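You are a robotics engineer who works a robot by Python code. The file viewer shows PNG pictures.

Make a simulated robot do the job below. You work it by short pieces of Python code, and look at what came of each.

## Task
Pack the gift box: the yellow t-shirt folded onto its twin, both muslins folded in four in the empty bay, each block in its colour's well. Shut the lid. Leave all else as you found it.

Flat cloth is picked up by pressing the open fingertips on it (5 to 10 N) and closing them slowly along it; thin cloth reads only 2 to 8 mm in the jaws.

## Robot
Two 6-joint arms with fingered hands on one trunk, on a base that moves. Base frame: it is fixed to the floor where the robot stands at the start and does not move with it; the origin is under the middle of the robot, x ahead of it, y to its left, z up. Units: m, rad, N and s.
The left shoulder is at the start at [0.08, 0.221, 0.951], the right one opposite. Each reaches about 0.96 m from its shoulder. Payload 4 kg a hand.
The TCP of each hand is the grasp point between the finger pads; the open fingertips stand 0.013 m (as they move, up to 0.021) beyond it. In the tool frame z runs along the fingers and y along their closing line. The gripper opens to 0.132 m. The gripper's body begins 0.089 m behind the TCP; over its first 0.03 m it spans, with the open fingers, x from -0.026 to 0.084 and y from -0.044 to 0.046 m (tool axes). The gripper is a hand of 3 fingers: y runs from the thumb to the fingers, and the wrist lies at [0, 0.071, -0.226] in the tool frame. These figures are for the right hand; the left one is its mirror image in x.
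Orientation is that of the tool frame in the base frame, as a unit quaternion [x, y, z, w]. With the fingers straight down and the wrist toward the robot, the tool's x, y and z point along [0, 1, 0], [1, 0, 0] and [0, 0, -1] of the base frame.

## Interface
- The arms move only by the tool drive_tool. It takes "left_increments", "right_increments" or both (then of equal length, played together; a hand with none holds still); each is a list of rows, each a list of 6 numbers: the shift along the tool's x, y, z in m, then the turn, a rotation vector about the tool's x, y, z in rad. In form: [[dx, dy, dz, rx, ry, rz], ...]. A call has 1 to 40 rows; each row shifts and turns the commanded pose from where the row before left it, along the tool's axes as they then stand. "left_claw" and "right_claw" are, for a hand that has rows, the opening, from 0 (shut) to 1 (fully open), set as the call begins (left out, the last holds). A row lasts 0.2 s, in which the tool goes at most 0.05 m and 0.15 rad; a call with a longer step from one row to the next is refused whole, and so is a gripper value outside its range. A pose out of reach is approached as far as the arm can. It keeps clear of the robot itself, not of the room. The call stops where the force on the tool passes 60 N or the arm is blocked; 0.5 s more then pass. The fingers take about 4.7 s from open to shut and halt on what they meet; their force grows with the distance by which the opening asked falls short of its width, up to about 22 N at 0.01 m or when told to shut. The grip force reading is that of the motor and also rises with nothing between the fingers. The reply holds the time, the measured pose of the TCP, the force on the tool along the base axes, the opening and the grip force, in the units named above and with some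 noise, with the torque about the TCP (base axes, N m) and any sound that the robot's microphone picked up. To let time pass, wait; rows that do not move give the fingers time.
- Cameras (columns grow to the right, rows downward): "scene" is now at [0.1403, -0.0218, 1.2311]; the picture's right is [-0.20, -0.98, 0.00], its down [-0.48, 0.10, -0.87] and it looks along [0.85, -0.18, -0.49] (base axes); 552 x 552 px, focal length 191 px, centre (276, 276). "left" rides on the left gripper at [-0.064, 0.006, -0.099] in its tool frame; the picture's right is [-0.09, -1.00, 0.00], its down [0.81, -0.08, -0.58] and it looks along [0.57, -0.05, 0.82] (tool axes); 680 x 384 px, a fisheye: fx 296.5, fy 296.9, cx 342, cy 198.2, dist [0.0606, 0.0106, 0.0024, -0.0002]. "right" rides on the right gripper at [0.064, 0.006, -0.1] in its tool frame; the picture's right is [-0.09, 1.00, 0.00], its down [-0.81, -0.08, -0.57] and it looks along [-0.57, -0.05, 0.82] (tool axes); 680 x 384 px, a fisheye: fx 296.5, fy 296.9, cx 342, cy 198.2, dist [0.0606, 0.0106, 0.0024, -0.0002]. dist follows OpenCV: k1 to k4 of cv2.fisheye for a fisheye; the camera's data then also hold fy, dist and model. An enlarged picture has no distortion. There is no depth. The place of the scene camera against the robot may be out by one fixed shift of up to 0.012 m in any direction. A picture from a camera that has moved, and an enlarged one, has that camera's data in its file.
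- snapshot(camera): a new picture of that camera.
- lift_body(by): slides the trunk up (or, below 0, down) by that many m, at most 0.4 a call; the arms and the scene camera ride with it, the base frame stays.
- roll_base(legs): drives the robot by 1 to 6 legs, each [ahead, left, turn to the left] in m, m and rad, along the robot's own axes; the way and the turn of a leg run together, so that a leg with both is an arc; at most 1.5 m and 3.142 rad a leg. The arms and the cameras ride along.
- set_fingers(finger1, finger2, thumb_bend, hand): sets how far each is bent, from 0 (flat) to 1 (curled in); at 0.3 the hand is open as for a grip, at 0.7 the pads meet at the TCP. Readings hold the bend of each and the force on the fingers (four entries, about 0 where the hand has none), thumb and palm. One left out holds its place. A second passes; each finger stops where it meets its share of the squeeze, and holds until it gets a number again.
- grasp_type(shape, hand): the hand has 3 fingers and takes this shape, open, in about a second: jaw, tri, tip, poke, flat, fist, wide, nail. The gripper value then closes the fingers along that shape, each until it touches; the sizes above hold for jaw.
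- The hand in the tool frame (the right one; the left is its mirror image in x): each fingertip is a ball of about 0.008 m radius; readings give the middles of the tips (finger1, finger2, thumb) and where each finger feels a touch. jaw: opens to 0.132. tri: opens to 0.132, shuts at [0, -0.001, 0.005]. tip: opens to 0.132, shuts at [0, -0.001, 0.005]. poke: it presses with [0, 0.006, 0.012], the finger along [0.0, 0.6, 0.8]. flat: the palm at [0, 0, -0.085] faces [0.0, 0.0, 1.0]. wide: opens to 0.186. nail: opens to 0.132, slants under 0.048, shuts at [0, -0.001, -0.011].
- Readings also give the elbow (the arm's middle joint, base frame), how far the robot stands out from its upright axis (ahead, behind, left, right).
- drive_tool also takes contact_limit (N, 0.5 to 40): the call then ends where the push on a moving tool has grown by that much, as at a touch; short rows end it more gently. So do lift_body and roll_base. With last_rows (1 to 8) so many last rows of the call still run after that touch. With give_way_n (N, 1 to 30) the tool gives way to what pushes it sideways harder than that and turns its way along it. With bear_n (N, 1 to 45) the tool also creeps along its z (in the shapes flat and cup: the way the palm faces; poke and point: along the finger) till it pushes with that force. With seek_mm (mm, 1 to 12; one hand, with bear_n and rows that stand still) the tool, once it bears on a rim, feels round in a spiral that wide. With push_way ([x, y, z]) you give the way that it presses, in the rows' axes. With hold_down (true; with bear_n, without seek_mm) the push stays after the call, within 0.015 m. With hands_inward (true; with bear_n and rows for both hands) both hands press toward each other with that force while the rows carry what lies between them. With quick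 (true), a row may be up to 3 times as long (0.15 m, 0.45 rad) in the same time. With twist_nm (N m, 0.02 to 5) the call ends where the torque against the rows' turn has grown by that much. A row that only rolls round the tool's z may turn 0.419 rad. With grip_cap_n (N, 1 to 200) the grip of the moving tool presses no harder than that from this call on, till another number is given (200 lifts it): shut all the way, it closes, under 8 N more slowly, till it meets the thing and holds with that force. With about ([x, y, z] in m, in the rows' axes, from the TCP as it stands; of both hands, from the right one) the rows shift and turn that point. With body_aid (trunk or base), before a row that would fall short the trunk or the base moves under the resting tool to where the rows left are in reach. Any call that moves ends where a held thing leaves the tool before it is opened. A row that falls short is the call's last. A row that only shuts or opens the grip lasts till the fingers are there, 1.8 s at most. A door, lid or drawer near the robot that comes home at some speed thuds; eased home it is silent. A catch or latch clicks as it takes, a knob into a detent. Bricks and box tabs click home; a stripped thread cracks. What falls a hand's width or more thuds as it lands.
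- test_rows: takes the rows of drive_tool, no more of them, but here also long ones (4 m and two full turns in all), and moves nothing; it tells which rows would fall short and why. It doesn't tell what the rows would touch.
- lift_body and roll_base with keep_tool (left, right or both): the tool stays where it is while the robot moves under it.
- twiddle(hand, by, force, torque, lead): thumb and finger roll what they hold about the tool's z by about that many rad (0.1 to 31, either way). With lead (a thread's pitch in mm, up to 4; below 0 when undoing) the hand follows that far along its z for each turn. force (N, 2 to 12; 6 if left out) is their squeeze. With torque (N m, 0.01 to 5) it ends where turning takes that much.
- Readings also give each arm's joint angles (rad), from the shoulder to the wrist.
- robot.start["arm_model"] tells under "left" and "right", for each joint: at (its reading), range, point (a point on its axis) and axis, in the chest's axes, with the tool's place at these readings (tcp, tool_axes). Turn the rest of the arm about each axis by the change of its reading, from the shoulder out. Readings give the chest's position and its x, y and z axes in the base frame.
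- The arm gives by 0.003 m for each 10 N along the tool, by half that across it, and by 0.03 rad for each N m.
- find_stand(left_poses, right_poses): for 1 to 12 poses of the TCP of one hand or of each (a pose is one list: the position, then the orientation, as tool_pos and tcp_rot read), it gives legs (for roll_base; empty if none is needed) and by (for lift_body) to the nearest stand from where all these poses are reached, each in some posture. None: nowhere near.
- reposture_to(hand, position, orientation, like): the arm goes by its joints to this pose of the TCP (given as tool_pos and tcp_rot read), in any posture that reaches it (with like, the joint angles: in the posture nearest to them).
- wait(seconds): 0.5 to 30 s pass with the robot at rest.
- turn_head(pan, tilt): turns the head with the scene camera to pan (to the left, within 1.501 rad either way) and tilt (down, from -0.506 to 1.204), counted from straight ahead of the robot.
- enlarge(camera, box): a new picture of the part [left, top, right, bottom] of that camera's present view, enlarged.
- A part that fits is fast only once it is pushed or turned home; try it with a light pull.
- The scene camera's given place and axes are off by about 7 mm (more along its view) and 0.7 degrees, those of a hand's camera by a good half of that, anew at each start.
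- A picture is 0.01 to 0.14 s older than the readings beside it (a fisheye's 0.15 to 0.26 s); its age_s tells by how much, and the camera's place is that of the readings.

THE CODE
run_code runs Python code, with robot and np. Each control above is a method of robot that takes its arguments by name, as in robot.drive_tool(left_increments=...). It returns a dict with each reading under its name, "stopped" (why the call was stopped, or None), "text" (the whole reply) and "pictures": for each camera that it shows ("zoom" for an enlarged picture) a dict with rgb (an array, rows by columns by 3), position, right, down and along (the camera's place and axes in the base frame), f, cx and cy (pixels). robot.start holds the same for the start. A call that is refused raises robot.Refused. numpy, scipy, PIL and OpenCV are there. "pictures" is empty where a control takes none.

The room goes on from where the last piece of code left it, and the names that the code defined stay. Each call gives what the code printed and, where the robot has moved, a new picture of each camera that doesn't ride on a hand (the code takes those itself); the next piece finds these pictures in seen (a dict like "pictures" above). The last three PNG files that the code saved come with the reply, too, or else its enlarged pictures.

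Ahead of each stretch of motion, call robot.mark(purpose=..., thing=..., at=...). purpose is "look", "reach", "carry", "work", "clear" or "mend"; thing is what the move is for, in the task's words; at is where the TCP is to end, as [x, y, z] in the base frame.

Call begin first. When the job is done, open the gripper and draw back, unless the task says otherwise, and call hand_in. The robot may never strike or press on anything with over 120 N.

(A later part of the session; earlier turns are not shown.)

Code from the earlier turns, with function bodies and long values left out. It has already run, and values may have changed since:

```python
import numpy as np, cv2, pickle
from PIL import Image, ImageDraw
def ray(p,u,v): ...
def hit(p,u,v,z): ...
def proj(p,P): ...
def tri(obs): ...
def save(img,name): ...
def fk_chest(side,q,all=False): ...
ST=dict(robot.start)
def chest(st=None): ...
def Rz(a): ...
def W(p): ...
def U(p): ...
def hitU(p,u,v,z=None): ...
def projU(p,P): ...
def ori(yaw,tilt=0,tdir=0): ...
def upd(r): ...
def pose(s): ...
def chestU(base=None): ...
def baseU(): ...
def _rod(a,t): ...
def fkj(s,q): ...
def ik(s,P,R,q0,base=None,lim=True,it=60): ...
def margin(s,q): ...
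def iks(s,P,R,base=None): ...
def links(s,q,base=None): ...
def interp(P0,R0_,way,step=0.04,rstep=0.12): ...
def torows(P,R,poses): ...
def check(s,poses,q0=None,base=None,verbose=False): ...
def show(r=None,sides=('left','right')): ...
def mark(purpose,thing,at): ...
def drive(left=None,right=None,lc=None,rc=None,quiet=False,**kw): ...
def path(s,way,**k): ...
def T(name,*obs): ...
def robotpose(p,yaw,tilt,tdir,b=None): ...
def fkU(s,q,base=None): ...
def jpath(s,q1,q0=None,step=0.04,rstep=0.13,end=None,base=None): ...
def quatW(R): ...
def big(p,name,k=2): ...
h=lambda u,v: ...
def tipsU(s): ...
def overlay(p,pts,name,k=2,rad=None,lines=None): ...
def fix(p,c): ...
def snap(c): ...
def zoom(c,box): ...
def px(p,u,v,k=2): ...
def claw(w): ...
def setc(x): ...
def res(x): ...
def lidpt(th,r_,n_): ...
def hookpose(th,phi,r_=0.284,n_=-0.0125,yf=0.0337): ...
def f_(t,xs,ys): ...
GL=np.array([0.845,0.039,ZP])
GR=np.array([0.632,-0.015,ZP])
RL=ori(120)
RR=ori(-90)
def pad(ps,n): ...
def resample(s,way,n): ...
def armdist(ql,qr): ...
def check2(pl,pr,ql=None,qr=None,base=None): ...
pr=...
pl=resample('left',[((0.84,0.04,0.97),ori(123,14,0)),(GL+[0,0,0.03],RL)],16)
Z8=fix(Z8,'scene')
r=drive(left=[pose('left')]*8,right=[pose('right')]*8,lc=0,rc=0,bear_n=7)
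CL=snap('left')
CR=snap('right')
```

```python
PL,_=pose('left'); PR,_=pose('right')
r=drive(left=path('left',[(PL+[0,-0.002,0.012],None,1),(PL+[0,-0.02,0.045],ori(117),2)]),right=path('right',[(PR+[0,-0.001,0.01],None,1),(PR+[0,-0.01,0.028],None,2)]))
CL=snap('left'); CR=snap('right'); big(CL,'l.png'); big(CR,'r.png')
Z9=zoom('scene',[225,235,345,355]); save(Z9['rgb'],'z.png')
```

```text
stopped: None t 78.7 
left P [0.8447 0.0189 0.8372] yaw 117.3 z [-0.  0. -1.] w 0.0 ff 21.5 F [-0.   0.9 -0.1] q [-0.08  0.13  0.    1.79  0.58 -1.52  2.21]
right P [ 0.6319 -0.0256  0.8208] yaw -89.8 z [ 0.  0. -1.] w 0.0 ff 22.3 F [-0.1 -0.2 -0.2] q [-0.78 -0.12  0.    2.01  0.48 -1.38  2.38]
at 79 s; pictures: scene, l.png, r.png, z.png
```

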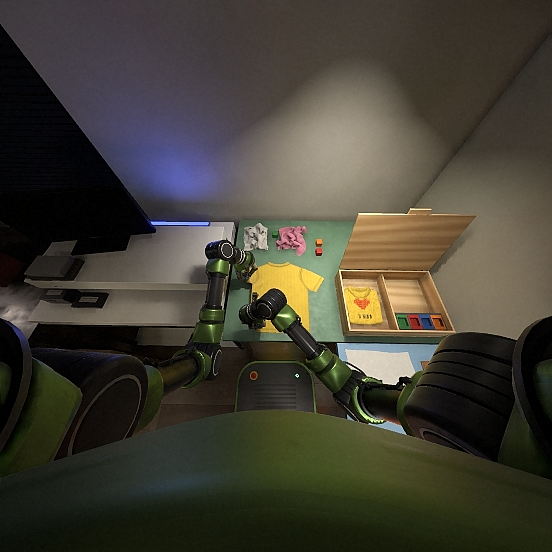

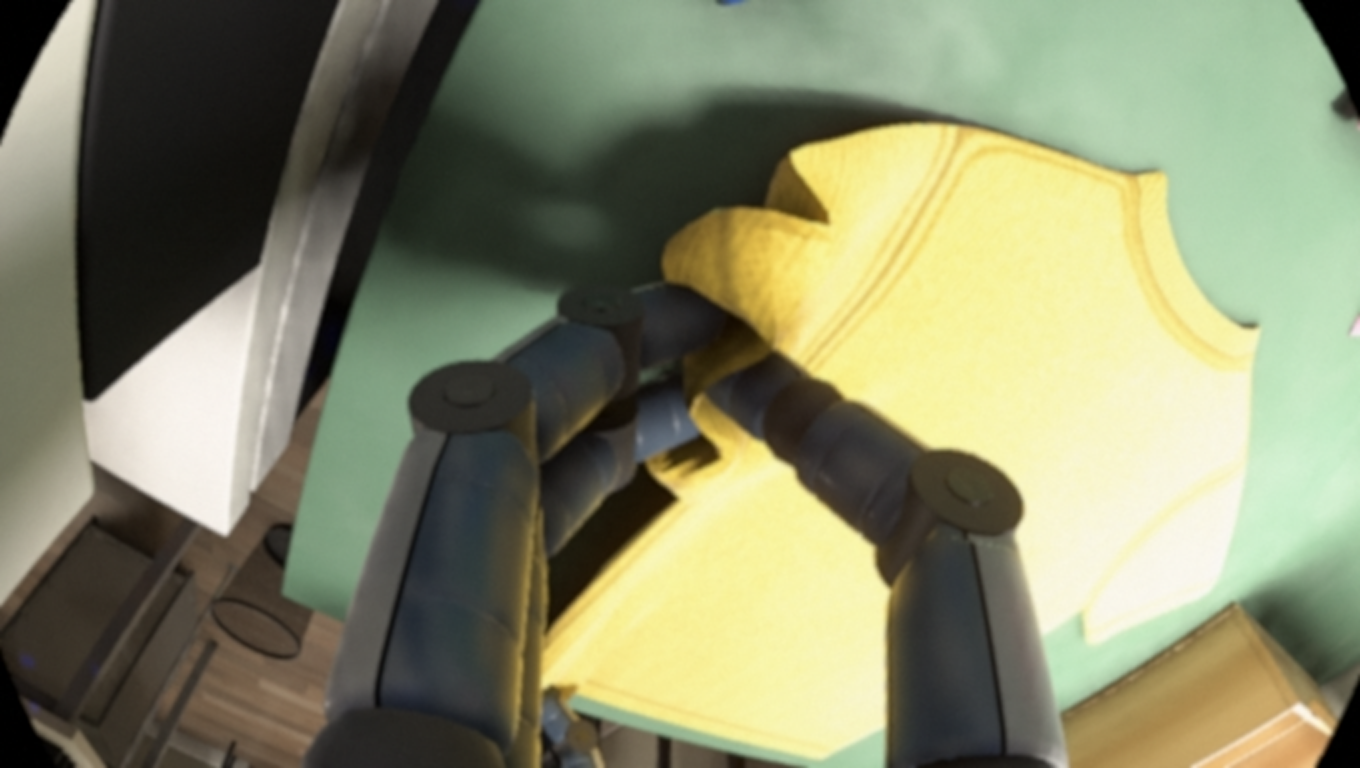

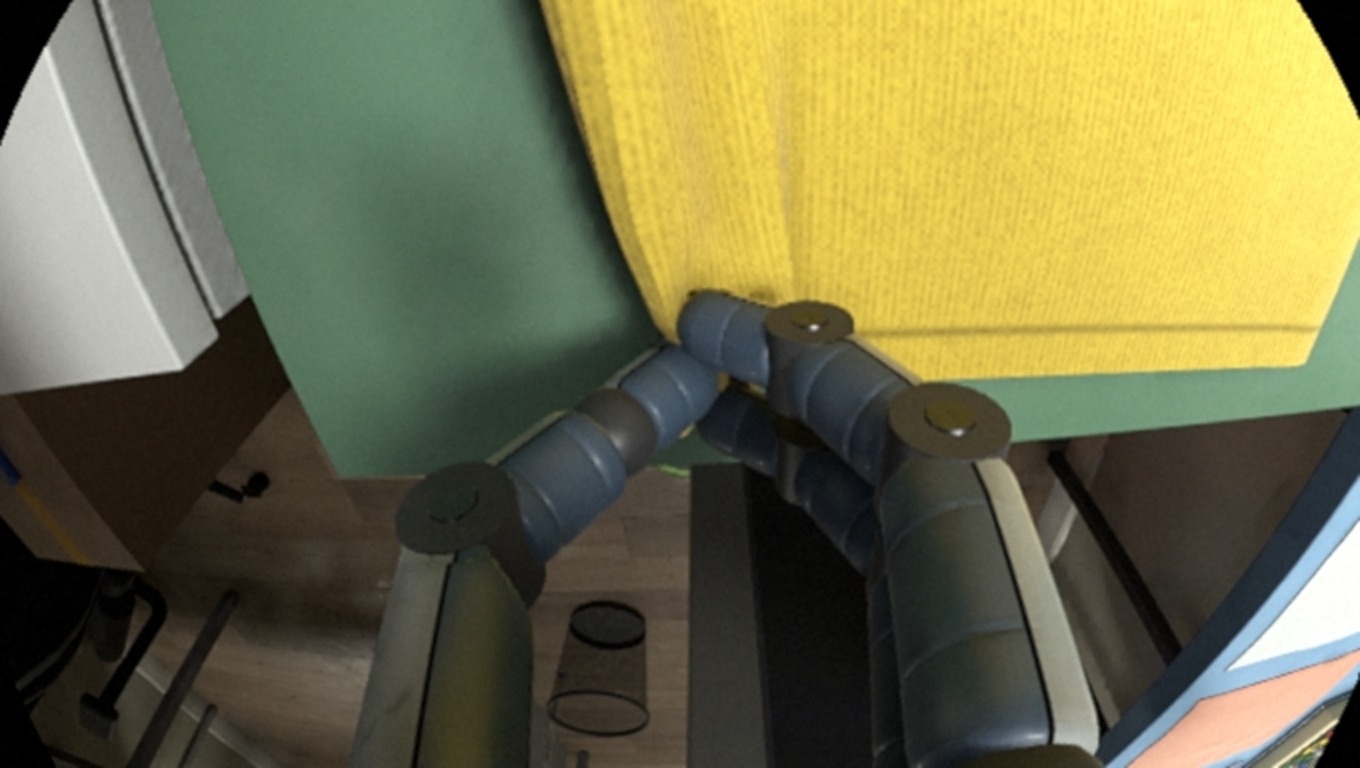

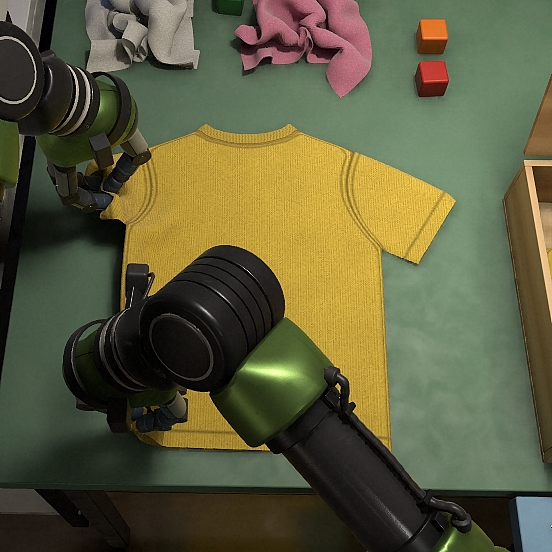

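```python
ZC=0.781
for n_,(u,v) in dict(hemR=(391,451),armR=(381,250),colL=(205,124),colR=(290,124),slR=(456,202),slR2=(418,264)).items(): print(n_,hitU(Z9,u,v,ZC).round(4))
print(hitU(*px(CR,1306,364),ZC),hitU(*px(CL,1167,172),ZC),hitU(*px(CL,1260,325),ZC))
```

```text
hemR [ 0.6053 -0.2523  0.781 ]
armR [ 0.8057 -0.2585  0.781 ]
colL [ 0.9571 -0.0766  0.781 ]
colR [ 0.9579 -0.17    0.781 ]
slR [ 0.8617 -0.3412  0.781 ]
slR2 [ 0.7904 -0.2945  0.781 ]
[ 0.5988 -0.2612  0.781 ] [ 0.9607 -0.0836  0.781 ] [ 0.9594 -0.1773  0.781 ]
at 79 s; pictures: none, as the robot has not moved
```

```python
pl=resample('left',[((0.845,-0.01,0.865),ori(108)),((0.845,-0.055,0.878),ori(95,3,90)),((0.845,-0.11,0.856),ori(80,6,90)),((0.845,-0.148,0.818),ori(68,8,90))],12)
pr=resample('right',[((0.63,-0.04,0.83),ori(-90,8,90)),((0.63,-0.055,0.832),ori(-90,16,90)),((0.63,-0.078,0.826),ori(-90,26,90)),((0.63,-0.094,0.813),ori(-90,33,90))],12)
print(check('left',pl),check('right',pr),check2(pl,pr))
mark('work','yellow t-shirt',pl[-1][0])
r=drive(left=pl,right=pr)
CL=snap('left'); CR=snap('right'); big(CL,'l.png'); big(CR,'r.png')
Z9=zoom('scene',[225,235,345,355]); save(Z9['rgb'],'z.png')
```

```text
{'err': np.float64(0.0), 'margin': np.float64(0.25), 'dq': np.float64(0.09), 'elbow_z': np.float64(0.99), 'q': array([-0.45,  0.42,  0.  ,  1.34,  0.58, -1.74,  1.75])} {'err': np.float64(0.0), 'margin': np.float64(0.47), 'dq': np.float64(0.09), 'elbow_z': np.float64(0.97), 'q': array([-0.22, -0.38,  0.  ,  1.98,  1.26, -1.37,  1.68])} ((0.053, 3, 9), 0)
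stopped: None t 82.4 
left P [ 0.8445 -0.1486  0.8184] yaw 67.5 z [ 0.    0.13 -0.99] w 0.0 ff 22.3 F [1.  0.5 0.4] q [-0.45  0.41  0.    1.36  0.58 -1.75  1.75]
right P [ 0.6301 -0.0937  0.8127] yaw -89.6 z [-0.01  0.54 -0.84] w 0.0 ff 22.0 F [-0.7  0.6  0.9] q [-0.23 -0.38  0.    1.99  1.25 -1.37  1.69]
at 82 s; pictures: scene, l.png, r.png, z.png
```

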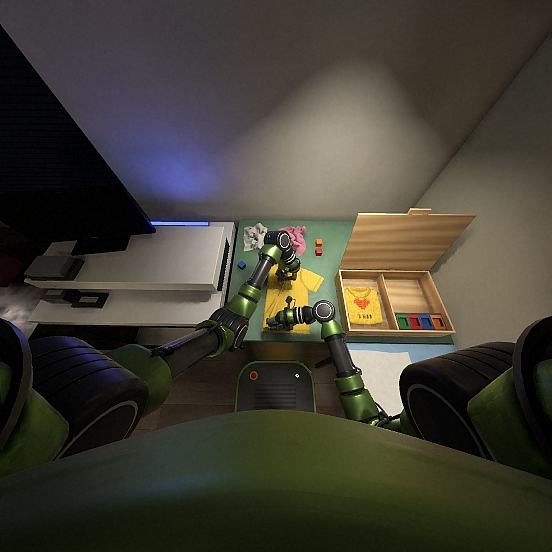

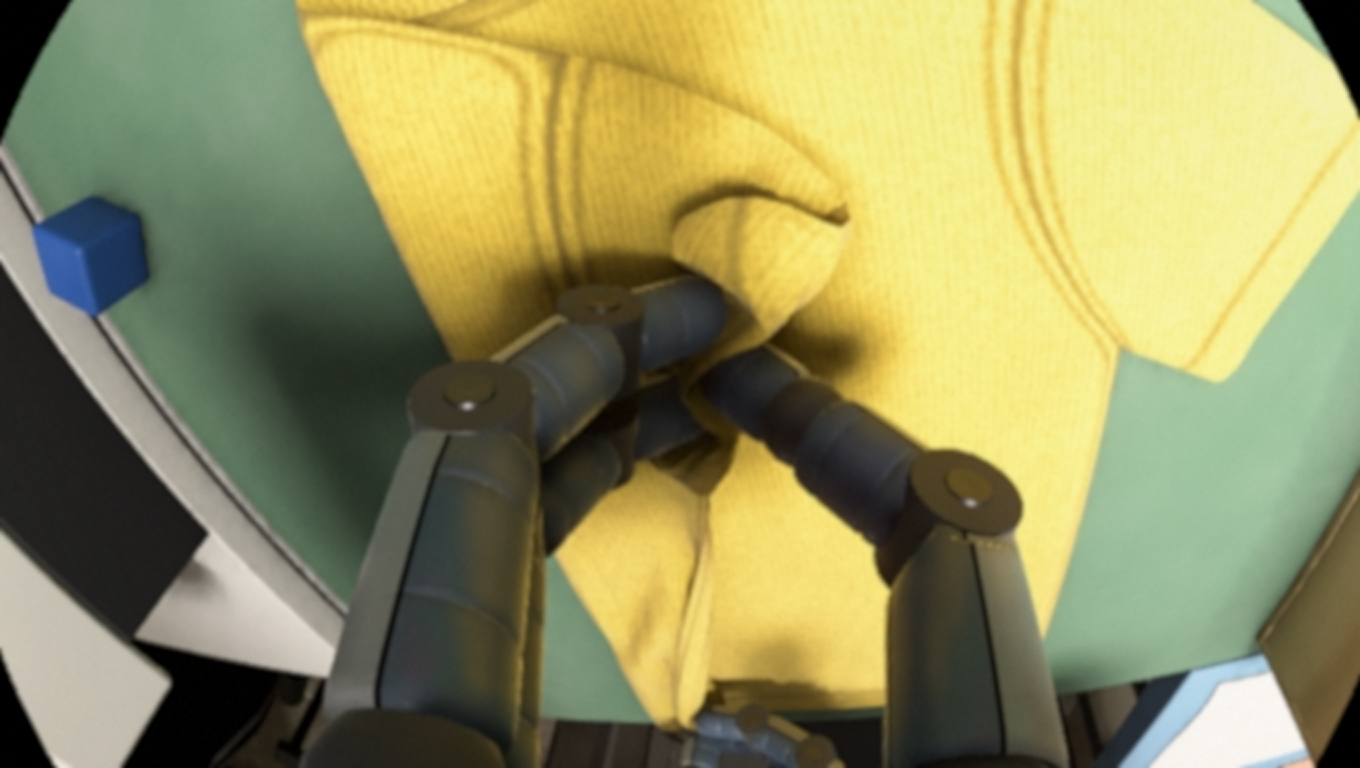

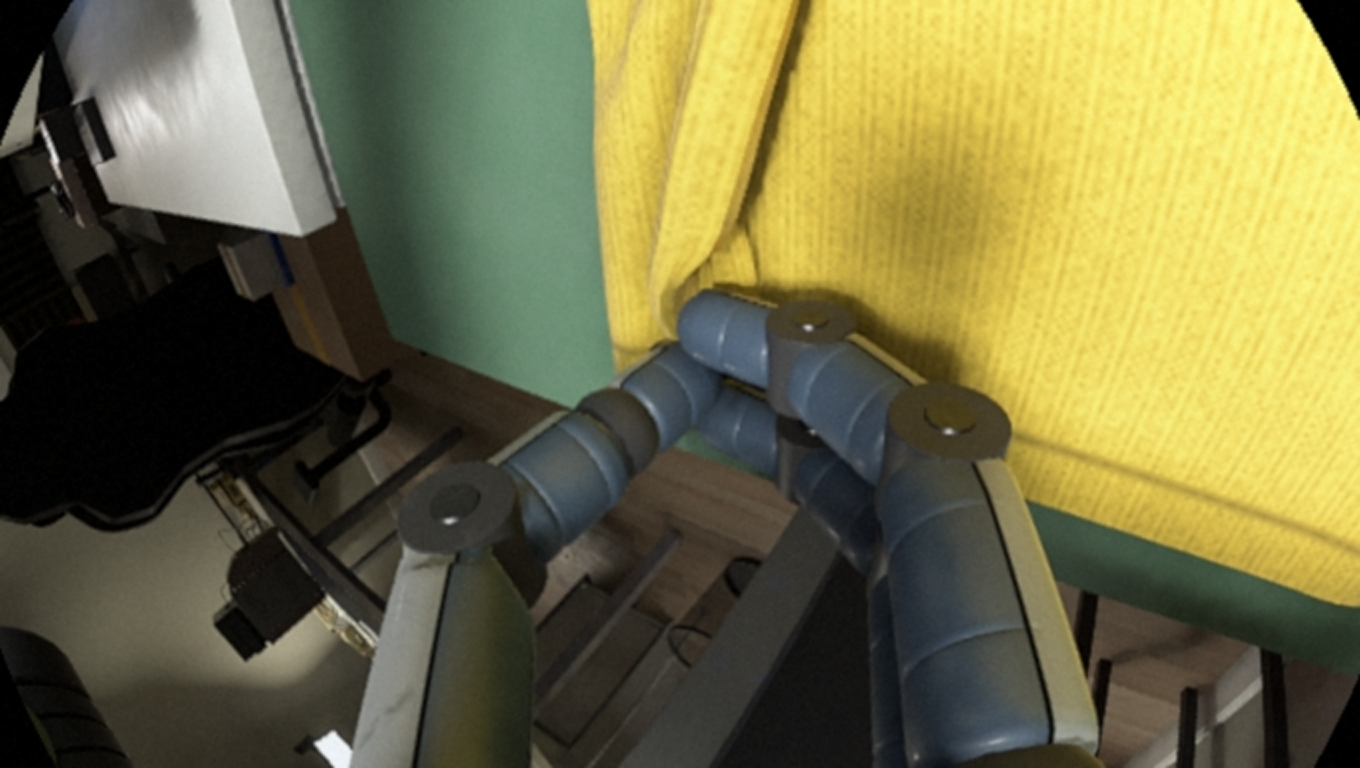

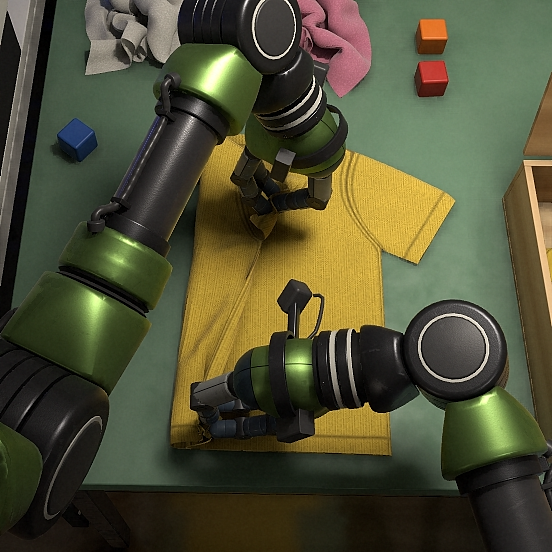

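```python
for n_,(u,v) in dict(f0=(171,448),f1=(182,330),f2=(200,172),hemR=(391,455),armR=(381,250)).items(): print(n_,hitU(Z9,u,v,ZC+0.002).round(4))
print(hitU(*px(CL,300,15),ZC+.004),hitU(*px(CL,452,355),ZC+.004),hitU(*px(CL,660,725),ZC+.004),hitU(*px(CL,848,212),ZC+.01))
```

```text
f0 [ 0.6062 -0.0544  0.783 ]
f1 [ 0.7181 -0.0604  0.783 ]
f2 [ 0.8948 -0.0733  0.783 ]
hemR [ 0.6013 -0.2522  0.783 ]
armR [ 0.8047 -0.2587  0.783 ]
[ 0.9517 -0.0702  0.785 ] [ 0.8466 -0.0641  0.785 ] [ 0.5798 -0.0422  0.785 ] [ 0.8638 -0.185   0.791 ]
at 82 s; pictures: none, as the robot has not moved
```

```python
pl=resample('left',[((0.845,-0.135,0.838),ori(68,8,90)),((0.845,-0.112,0.845),ori(68,8,90)),((0.845,-0.122,0.812),ori(66,10,90))],6)
r=drive(left=pl)
CL=snap('left'); big(CL,'l.png')
Z9=zoom('scene',[225,235,345,355]); save(Z9['rgb'],'z.png')
```

```text
stopped: None t 84.1 
left P [ 0.8448 -0.1219  0.8119] yaw 65.7 z [ 0.    0.18 -0.98] w 0.0 ff 22.0 F [1.4 0.6 0.7] q [-0.42  0.39  0.    1.37  0.55 -1.79  1.7 ]
at 84 s; pictures: scene, l.png, z.png
```

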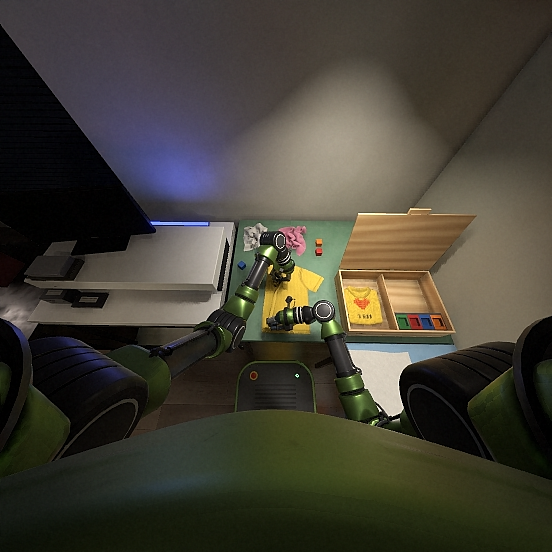

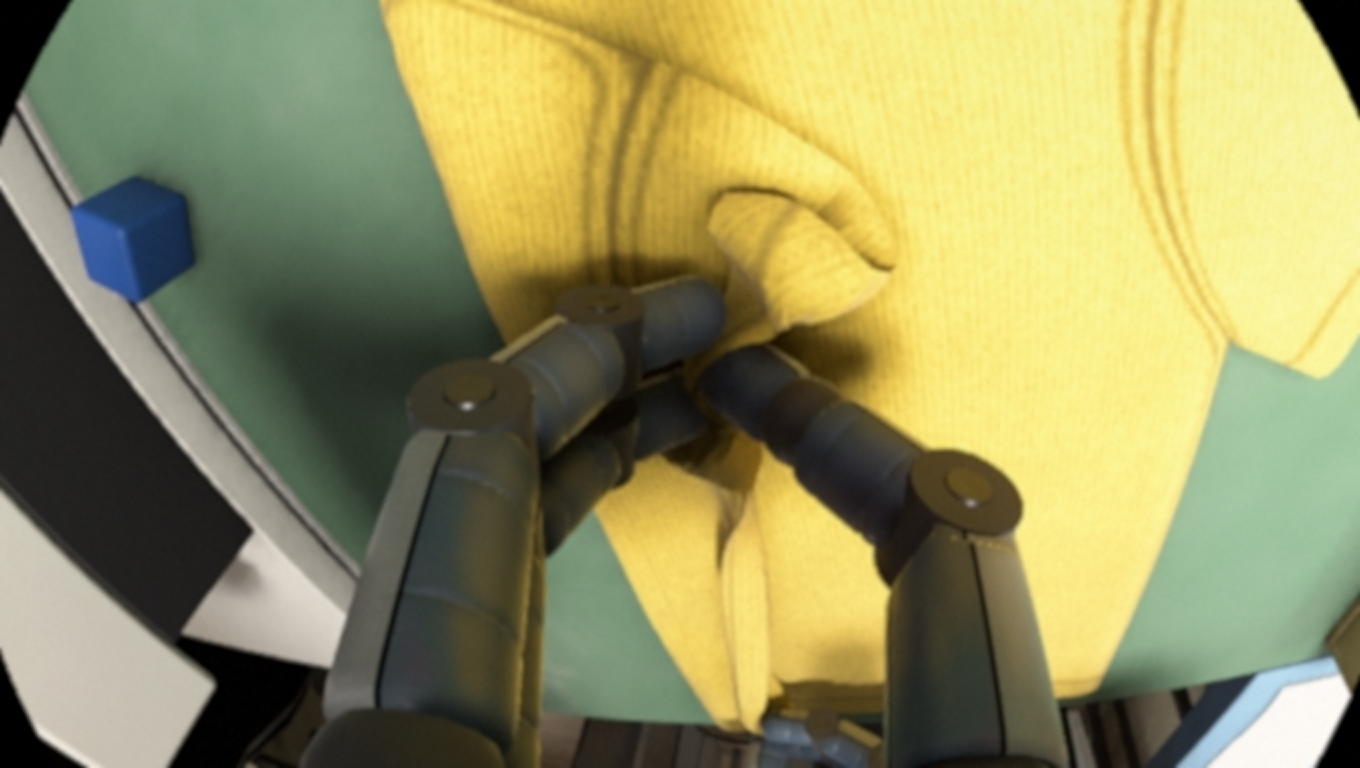

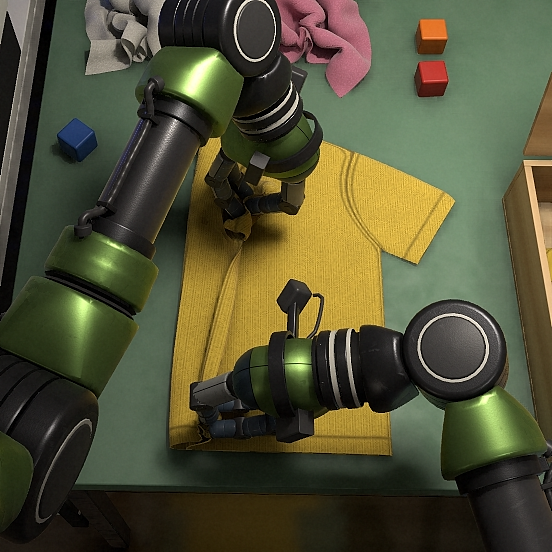

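```python
PL,RL_=pose('left'); PR,RR_=pose('right')
mark('clear','yellow t-shirt',PL+[0,-0.05,0.05])
pl=path('left',[(PL+[0,-0.012,0.0],None,5),(PL+[0,-0.055,0.002],None,4),(PL+[0,-0.065,0.05],None,2)])
pr=path('right',[(PR+[0,-0.012,0.002],None,5),(PR+[0,-0.05,0.0],None,4),(PR+[0,-0.065,0.045],None,2)])
r=drive(left=pl,right=pr,lc=claw(0.03),rc=claw(0.028))
CL=snap('left'); CR=snap('right'); big(CL,'l.png'); big(CR,'r.png')
Z9=zoom('scene',[225,235,345,355]); save(Z9['rgb'],'z.png')
```

```text
stopped: None t 86.8 
left P [ 0.845  -0.1876  0.8619] yaw 65.6 z [ 0.01  0.18 -0.98] w 0.0293 ff 0.1 F [1.7 0.2 0.4] q [-0.53  0.5   0.    1.35  0.56 -1.81  1.84]
right P [ 0.6295 -0.1589  0.8575] yaw -89.8 z [-0.01  0.54 -0.84] w 0.0273 ff 0.1 F [-0.6  0.5  0.6] q [ 0.05 -0.4   0.    2.13  1.28 -1.66  1.72]
at 87 s; pictures: scene, l.png, r.png, z.png
```

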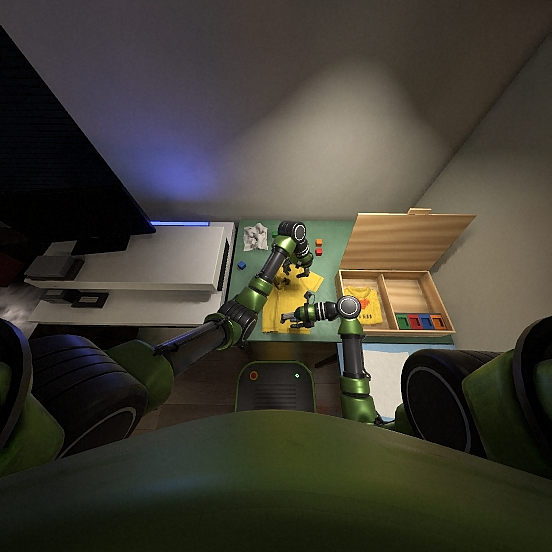

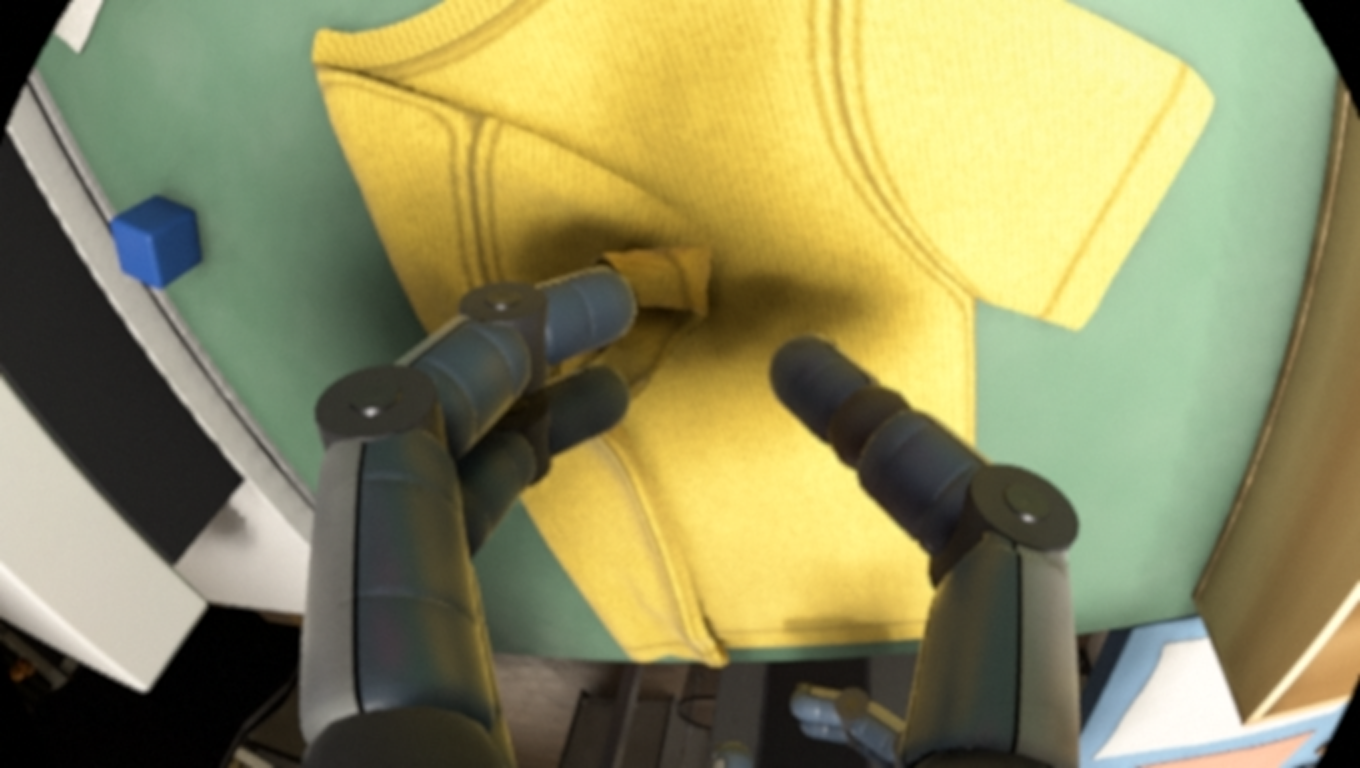

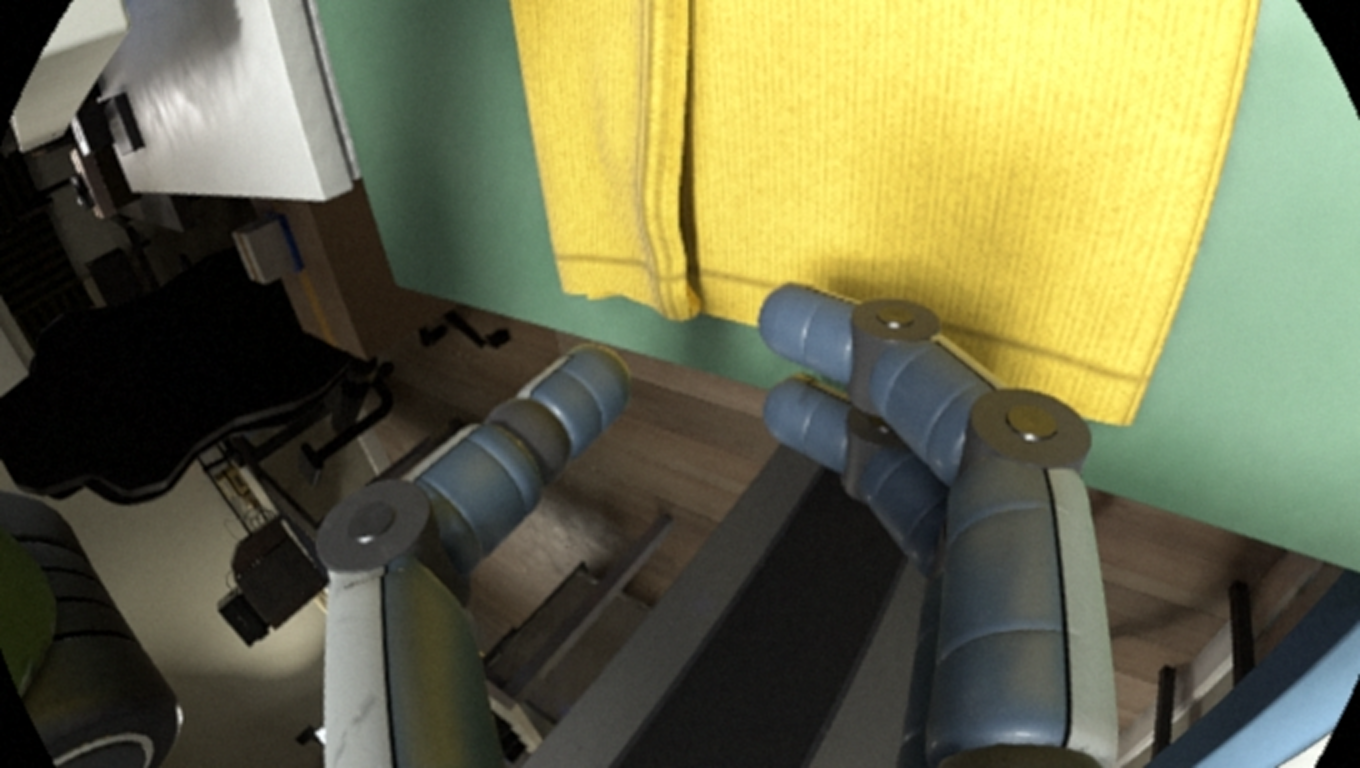

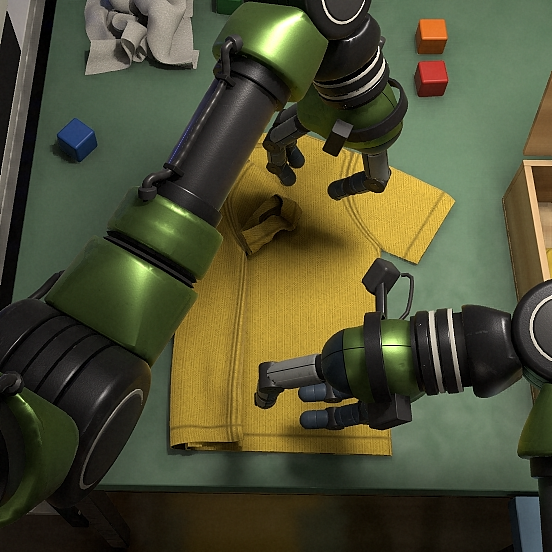

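```python
Za=zoom('scene',[260,262,310,312]); Zb=zoom('left',[240,70,420,250])
```

```text
at 87 s; pictures: 125_zoom.png, 126_zoom.png
```

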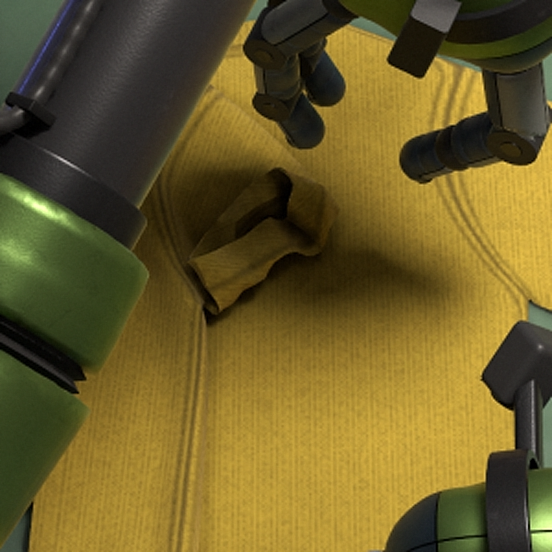

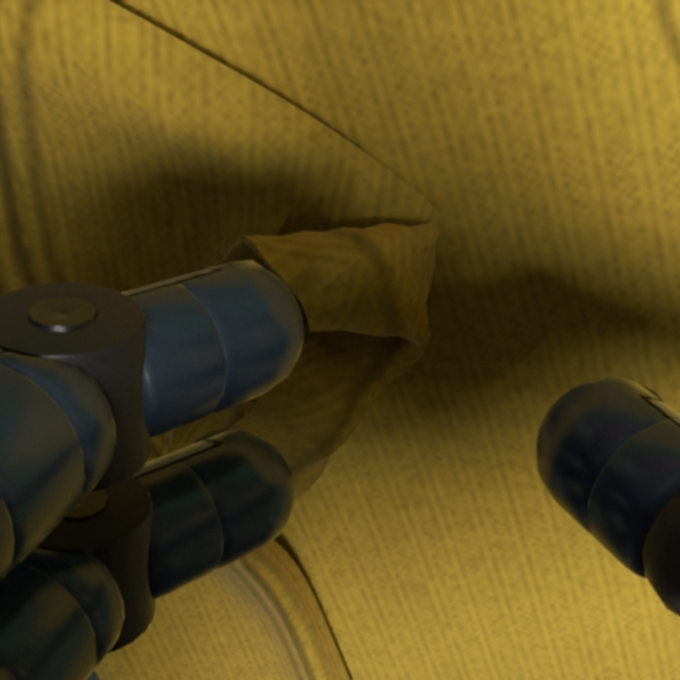

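```python
T('a',(Za,277,168),(Zb,246,237)); T('b',(Za,332,205),(Zb,437,218)); T('c',(Za,320,252),(Zb,422,347)); T('armpit',(Za,205,318),(Zb,278,537))
print([hitU(Za,u,v,0.795).round(3) for u,v in [(190,258),(215,313),(277,168),(320,252)]])
for n_,(u,v) in dict(f0=(169,446),f1=(173,340),edge0=(243,445),edge1=(247,260)).items(): print(n_,hitU(Z9,u,v,ZC+0.003).round(4))
print('collar fold',hitU(*px(CL,316,68),ZC+.003),hitU(*px(CL,428,330),ZC+.003),'sleeve R',hitU(*px(CL,1214,100),ZC),hitU(*px(CL,1080,329),ZC))
```

```text
a [ 0.8566 -0.1519  0.8056] [0.0013 0.0013]
b [ 0.8464 -0.1781  0.7895] [0.001 0.001]
c [ 0.8229 -0.1704  0.7928] [0.0009 0.0009]
armpit [ 0.7881 -0.124   0.7985] [0.0016 0.0016]
[array([ 0.818, -0.116,  0.795]), array([ 0.793, -0.127,  0.795]), array([ 0.862, -0.154,  0.795]), array([ 0.821, -0.171,  0.795])]
f0 [ 0.6077 -0.0528  0.784 ]
f1 [ 0.7076 -0.0525  0.784 ]
edge0 [ 0.609  -0.1195  0.784 ]
edge1 [ 0.7921 -0.1233  0.784 ]
collar fold [ 0.9504 -0.0653  0.784 ] [ 0.84   -0.0518  0.784 ] sleeve R [ 0.8605 -0.3451  0.781 ] [ 0.7848 -0.2987  0.781 ]
at 87 s; pictures: none, as the robot has not moved
```

```python
Rb=ori(62,0,0)
A=np.array([0.872,-0.112,0.803]); B=np.array([0.818,-0.205,0.802])
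mark('mend','yellow t-shirt cuff',B)
pl=path('left',[((0.875,-0.12,0.85),ori(63,4,90),3),(A+[0,0,0.012],Rb,2),(A,Rb,1),(B,Rb,7),(B+[-0.01,-0.005,0.045],Rb,2)])
print(check('left',pl))
r=drive(left=pl,lc=claw(0.004))
CL=snap('left'); big(CL,'l.png')
Z9=zoom('scene',[225,235,345,355]); save(Z9['rgb'],'z.png')
```

```text
{'err': np.float64(0.0), 'margin': np.float64(0.14), 'dq': np.float64(0.07), 'elbow_z': np.float64(1.02), 'q': array([-0.53,  0.39,  0.  ,  1.45,  0.71, -1.75,  1.77])}
stopped: None t 90.4 
left P [ 0.8076 -0.2098  0.847 ] yaw 62.3 z [-0.  0. -1.] w 0.0036 ff 0.1 F [ 1.5  1.  -0.1] q [-0.53  0.39  0.    1.46  0.71 -1.76  1.78]
at 90 s; pictures: scene, l.png, z.png
```

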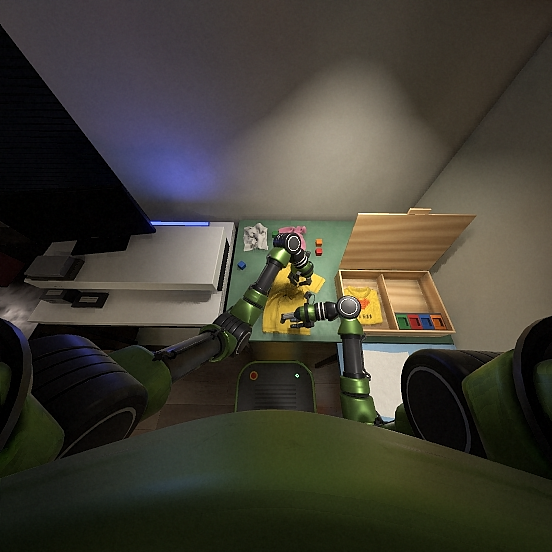

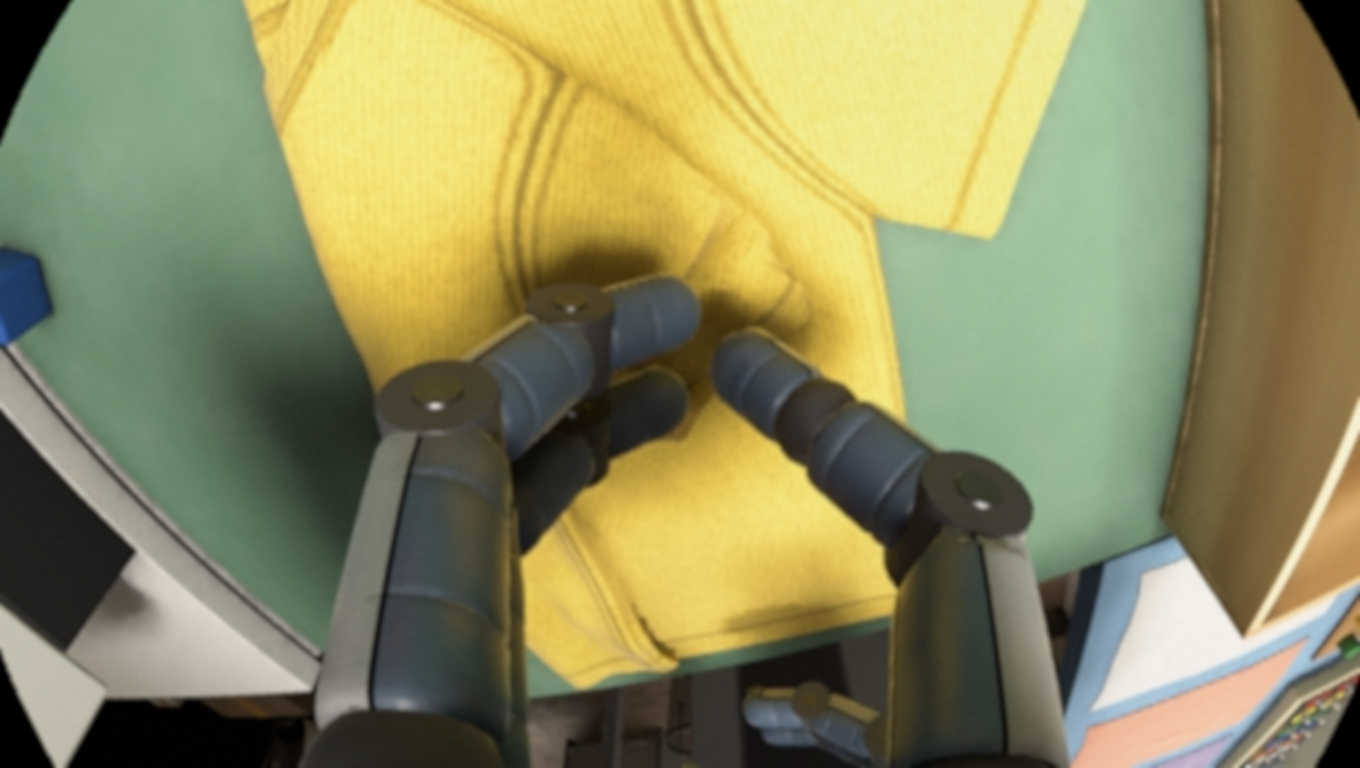

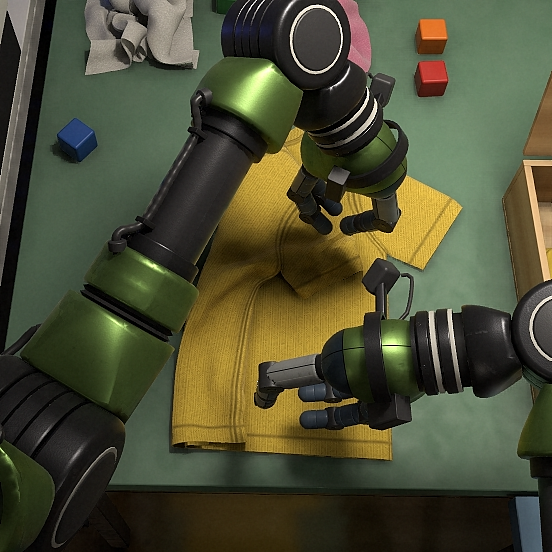

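```python
lib4=r'''
def ortho(p,z=0.783,box=(0.56,1.04,-0.40,0.14),res=0.0006,grid=0.05,name=None,pts=None):
    u0,u1,v0,v1=box; us=np.arange(u1,u0,-res); vs=np.arange(v1,v0,-res)
    UU,VV=np.meshgrid(us,vs,indexing='ij'); X=np.stack([UU.ravel(),VV.ravel(),np.full(UU.size,z)],1)
    q=projU(p,X).astype(np.float32).reshape(len(us),len(vs),2)
    im=cv2.remap(p['rgb'],q[...,0],q[...,1],cv2.INTER_CUBIC)
    if name:
        I=Image.fromarray(im); d=ImageDraw.Draw(I,'RGBA')
        for a in np.arange(np.ceil(u0/grid)*grid,u1,grid):
            y=(u1-a)/res; d.line([(0,y),(len(vs),y)],fill=(255,255,255,60)); d.text((2,y+1),'%.2f'%a,fill=(255,255,255,255))
        for a in np.arange(np.ceil(v0/grid)*grid,v1,grid):
            x=(v1-a)/res; d.line([(x,0),(x,len(us))],fill=(255,255,255,60)); d.text((x+2,2),'%.2f'%a,fill=(255,255,255,255))
        for P in pts if pts is not None else []:
            x=(v1-P[1])/res; y=(u1-P[0])/res; d.ellipse([x-4,y-4,x+4,y+4],outline=(255,0,0,255))
        I.save(name)
    return im
'''
exec(lib4); open('lib.py','a').write(lib4)
CR=snap('right')
ortho(CL,name='l.png');ortho(CR,name='r.png');_=ortho(Z9,name='z.png')
```

```text
at 90 s; pictures: l.png, r.png, z.png
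```

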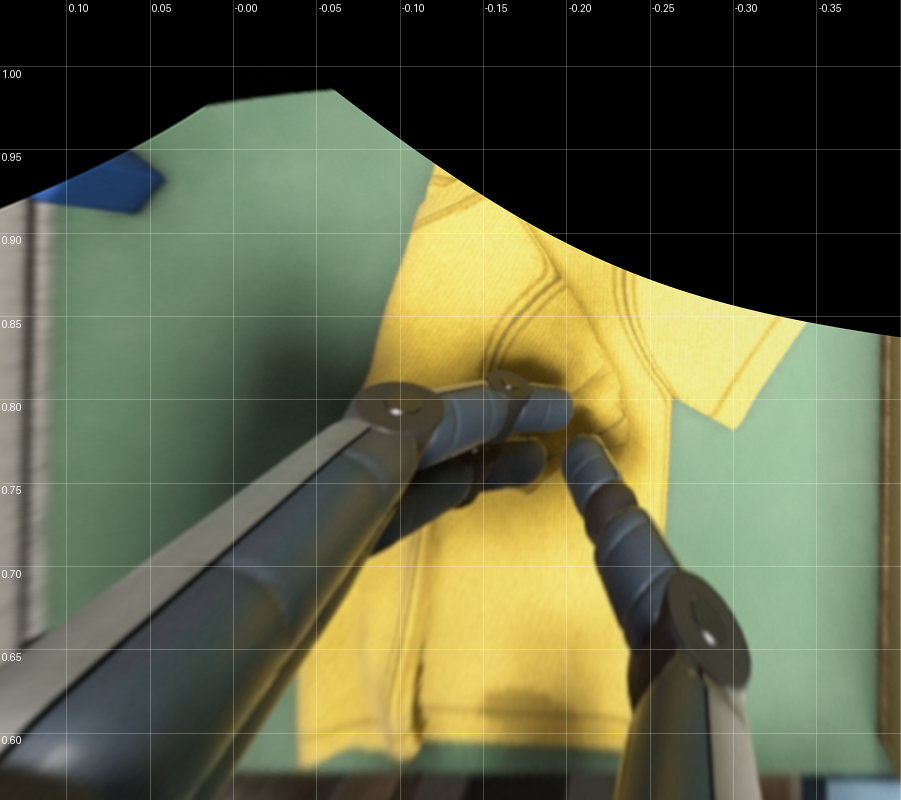

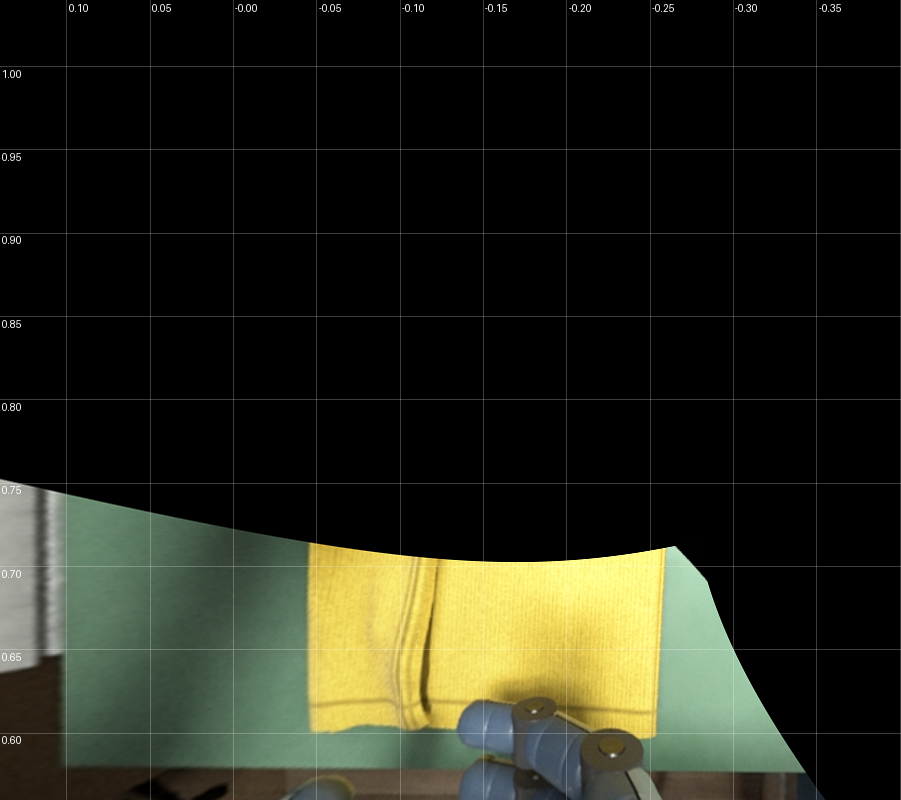

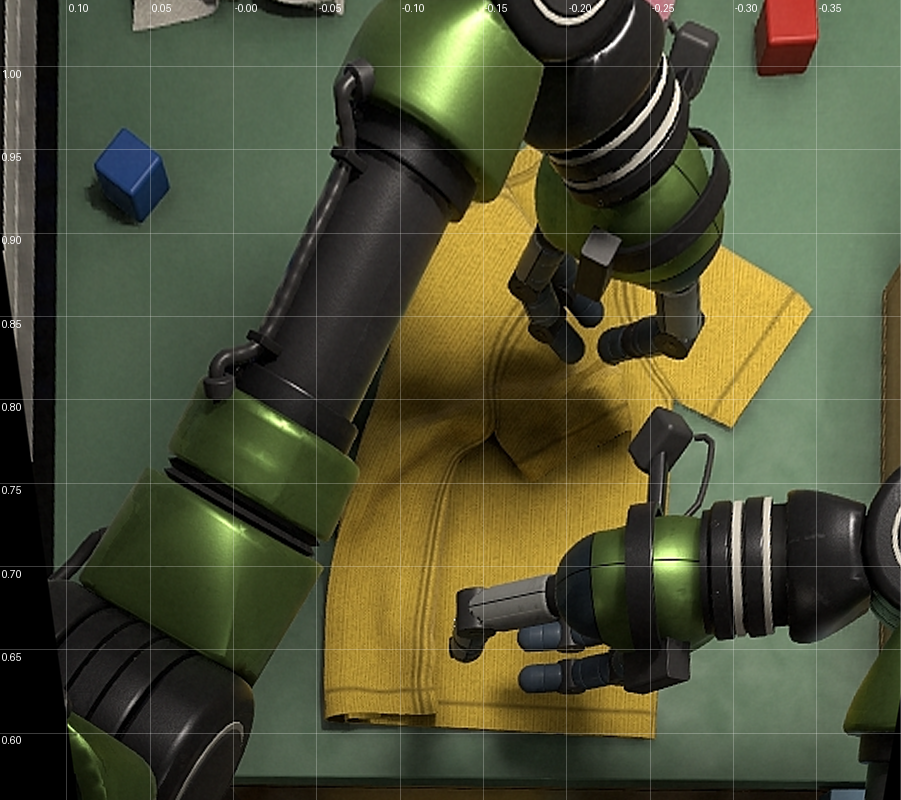

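```python
Cc=np.array([0.75,-0.055,0]); rel=np.array([0.103,-0.122,0])
def arc(a,z): return (Cc+Rz(np.radians(a))@rel+[0,0,z],ori(62+a))
mark('mend','yellow t-shirt',arc(33,0.801)[0])
pl=path('left',[(arc(0,0.83)[0],None,2),(arc(0,0.808)[0],None,1),(arc(0,0.8005)[0],None,2)])+[arc(a,0.8005) for a in (2,5,8,11,14,17)]
print(check('left',pl))
r=drive(left=pl)
CL=snap('left'); big(CL,'l0.png'); _=ortho(CL,name='l.png')
```

```text
{'err': np.float64(0.0001), 'margin': np.float64(0.26), 'dq': np.float64(0.08), 'elbow_z': np.float64(1.02), 'q': array([-0.35,  0.44,  0.  ,  1.24,  0.69, -1.55,  1.76])}
stopped: None t 93.2 
left P [ 0.8847 -0.1426  0.8012] yaw 79.1 z [-0. -0. -1.] w 0.0036 ff 0.1 F [1.5 0.2 0.6] q [-0.36  0.43  0.    1.25  0.69 -1.56  1.76]
at 93 s; pictures: scene, l0.png, l.png
```

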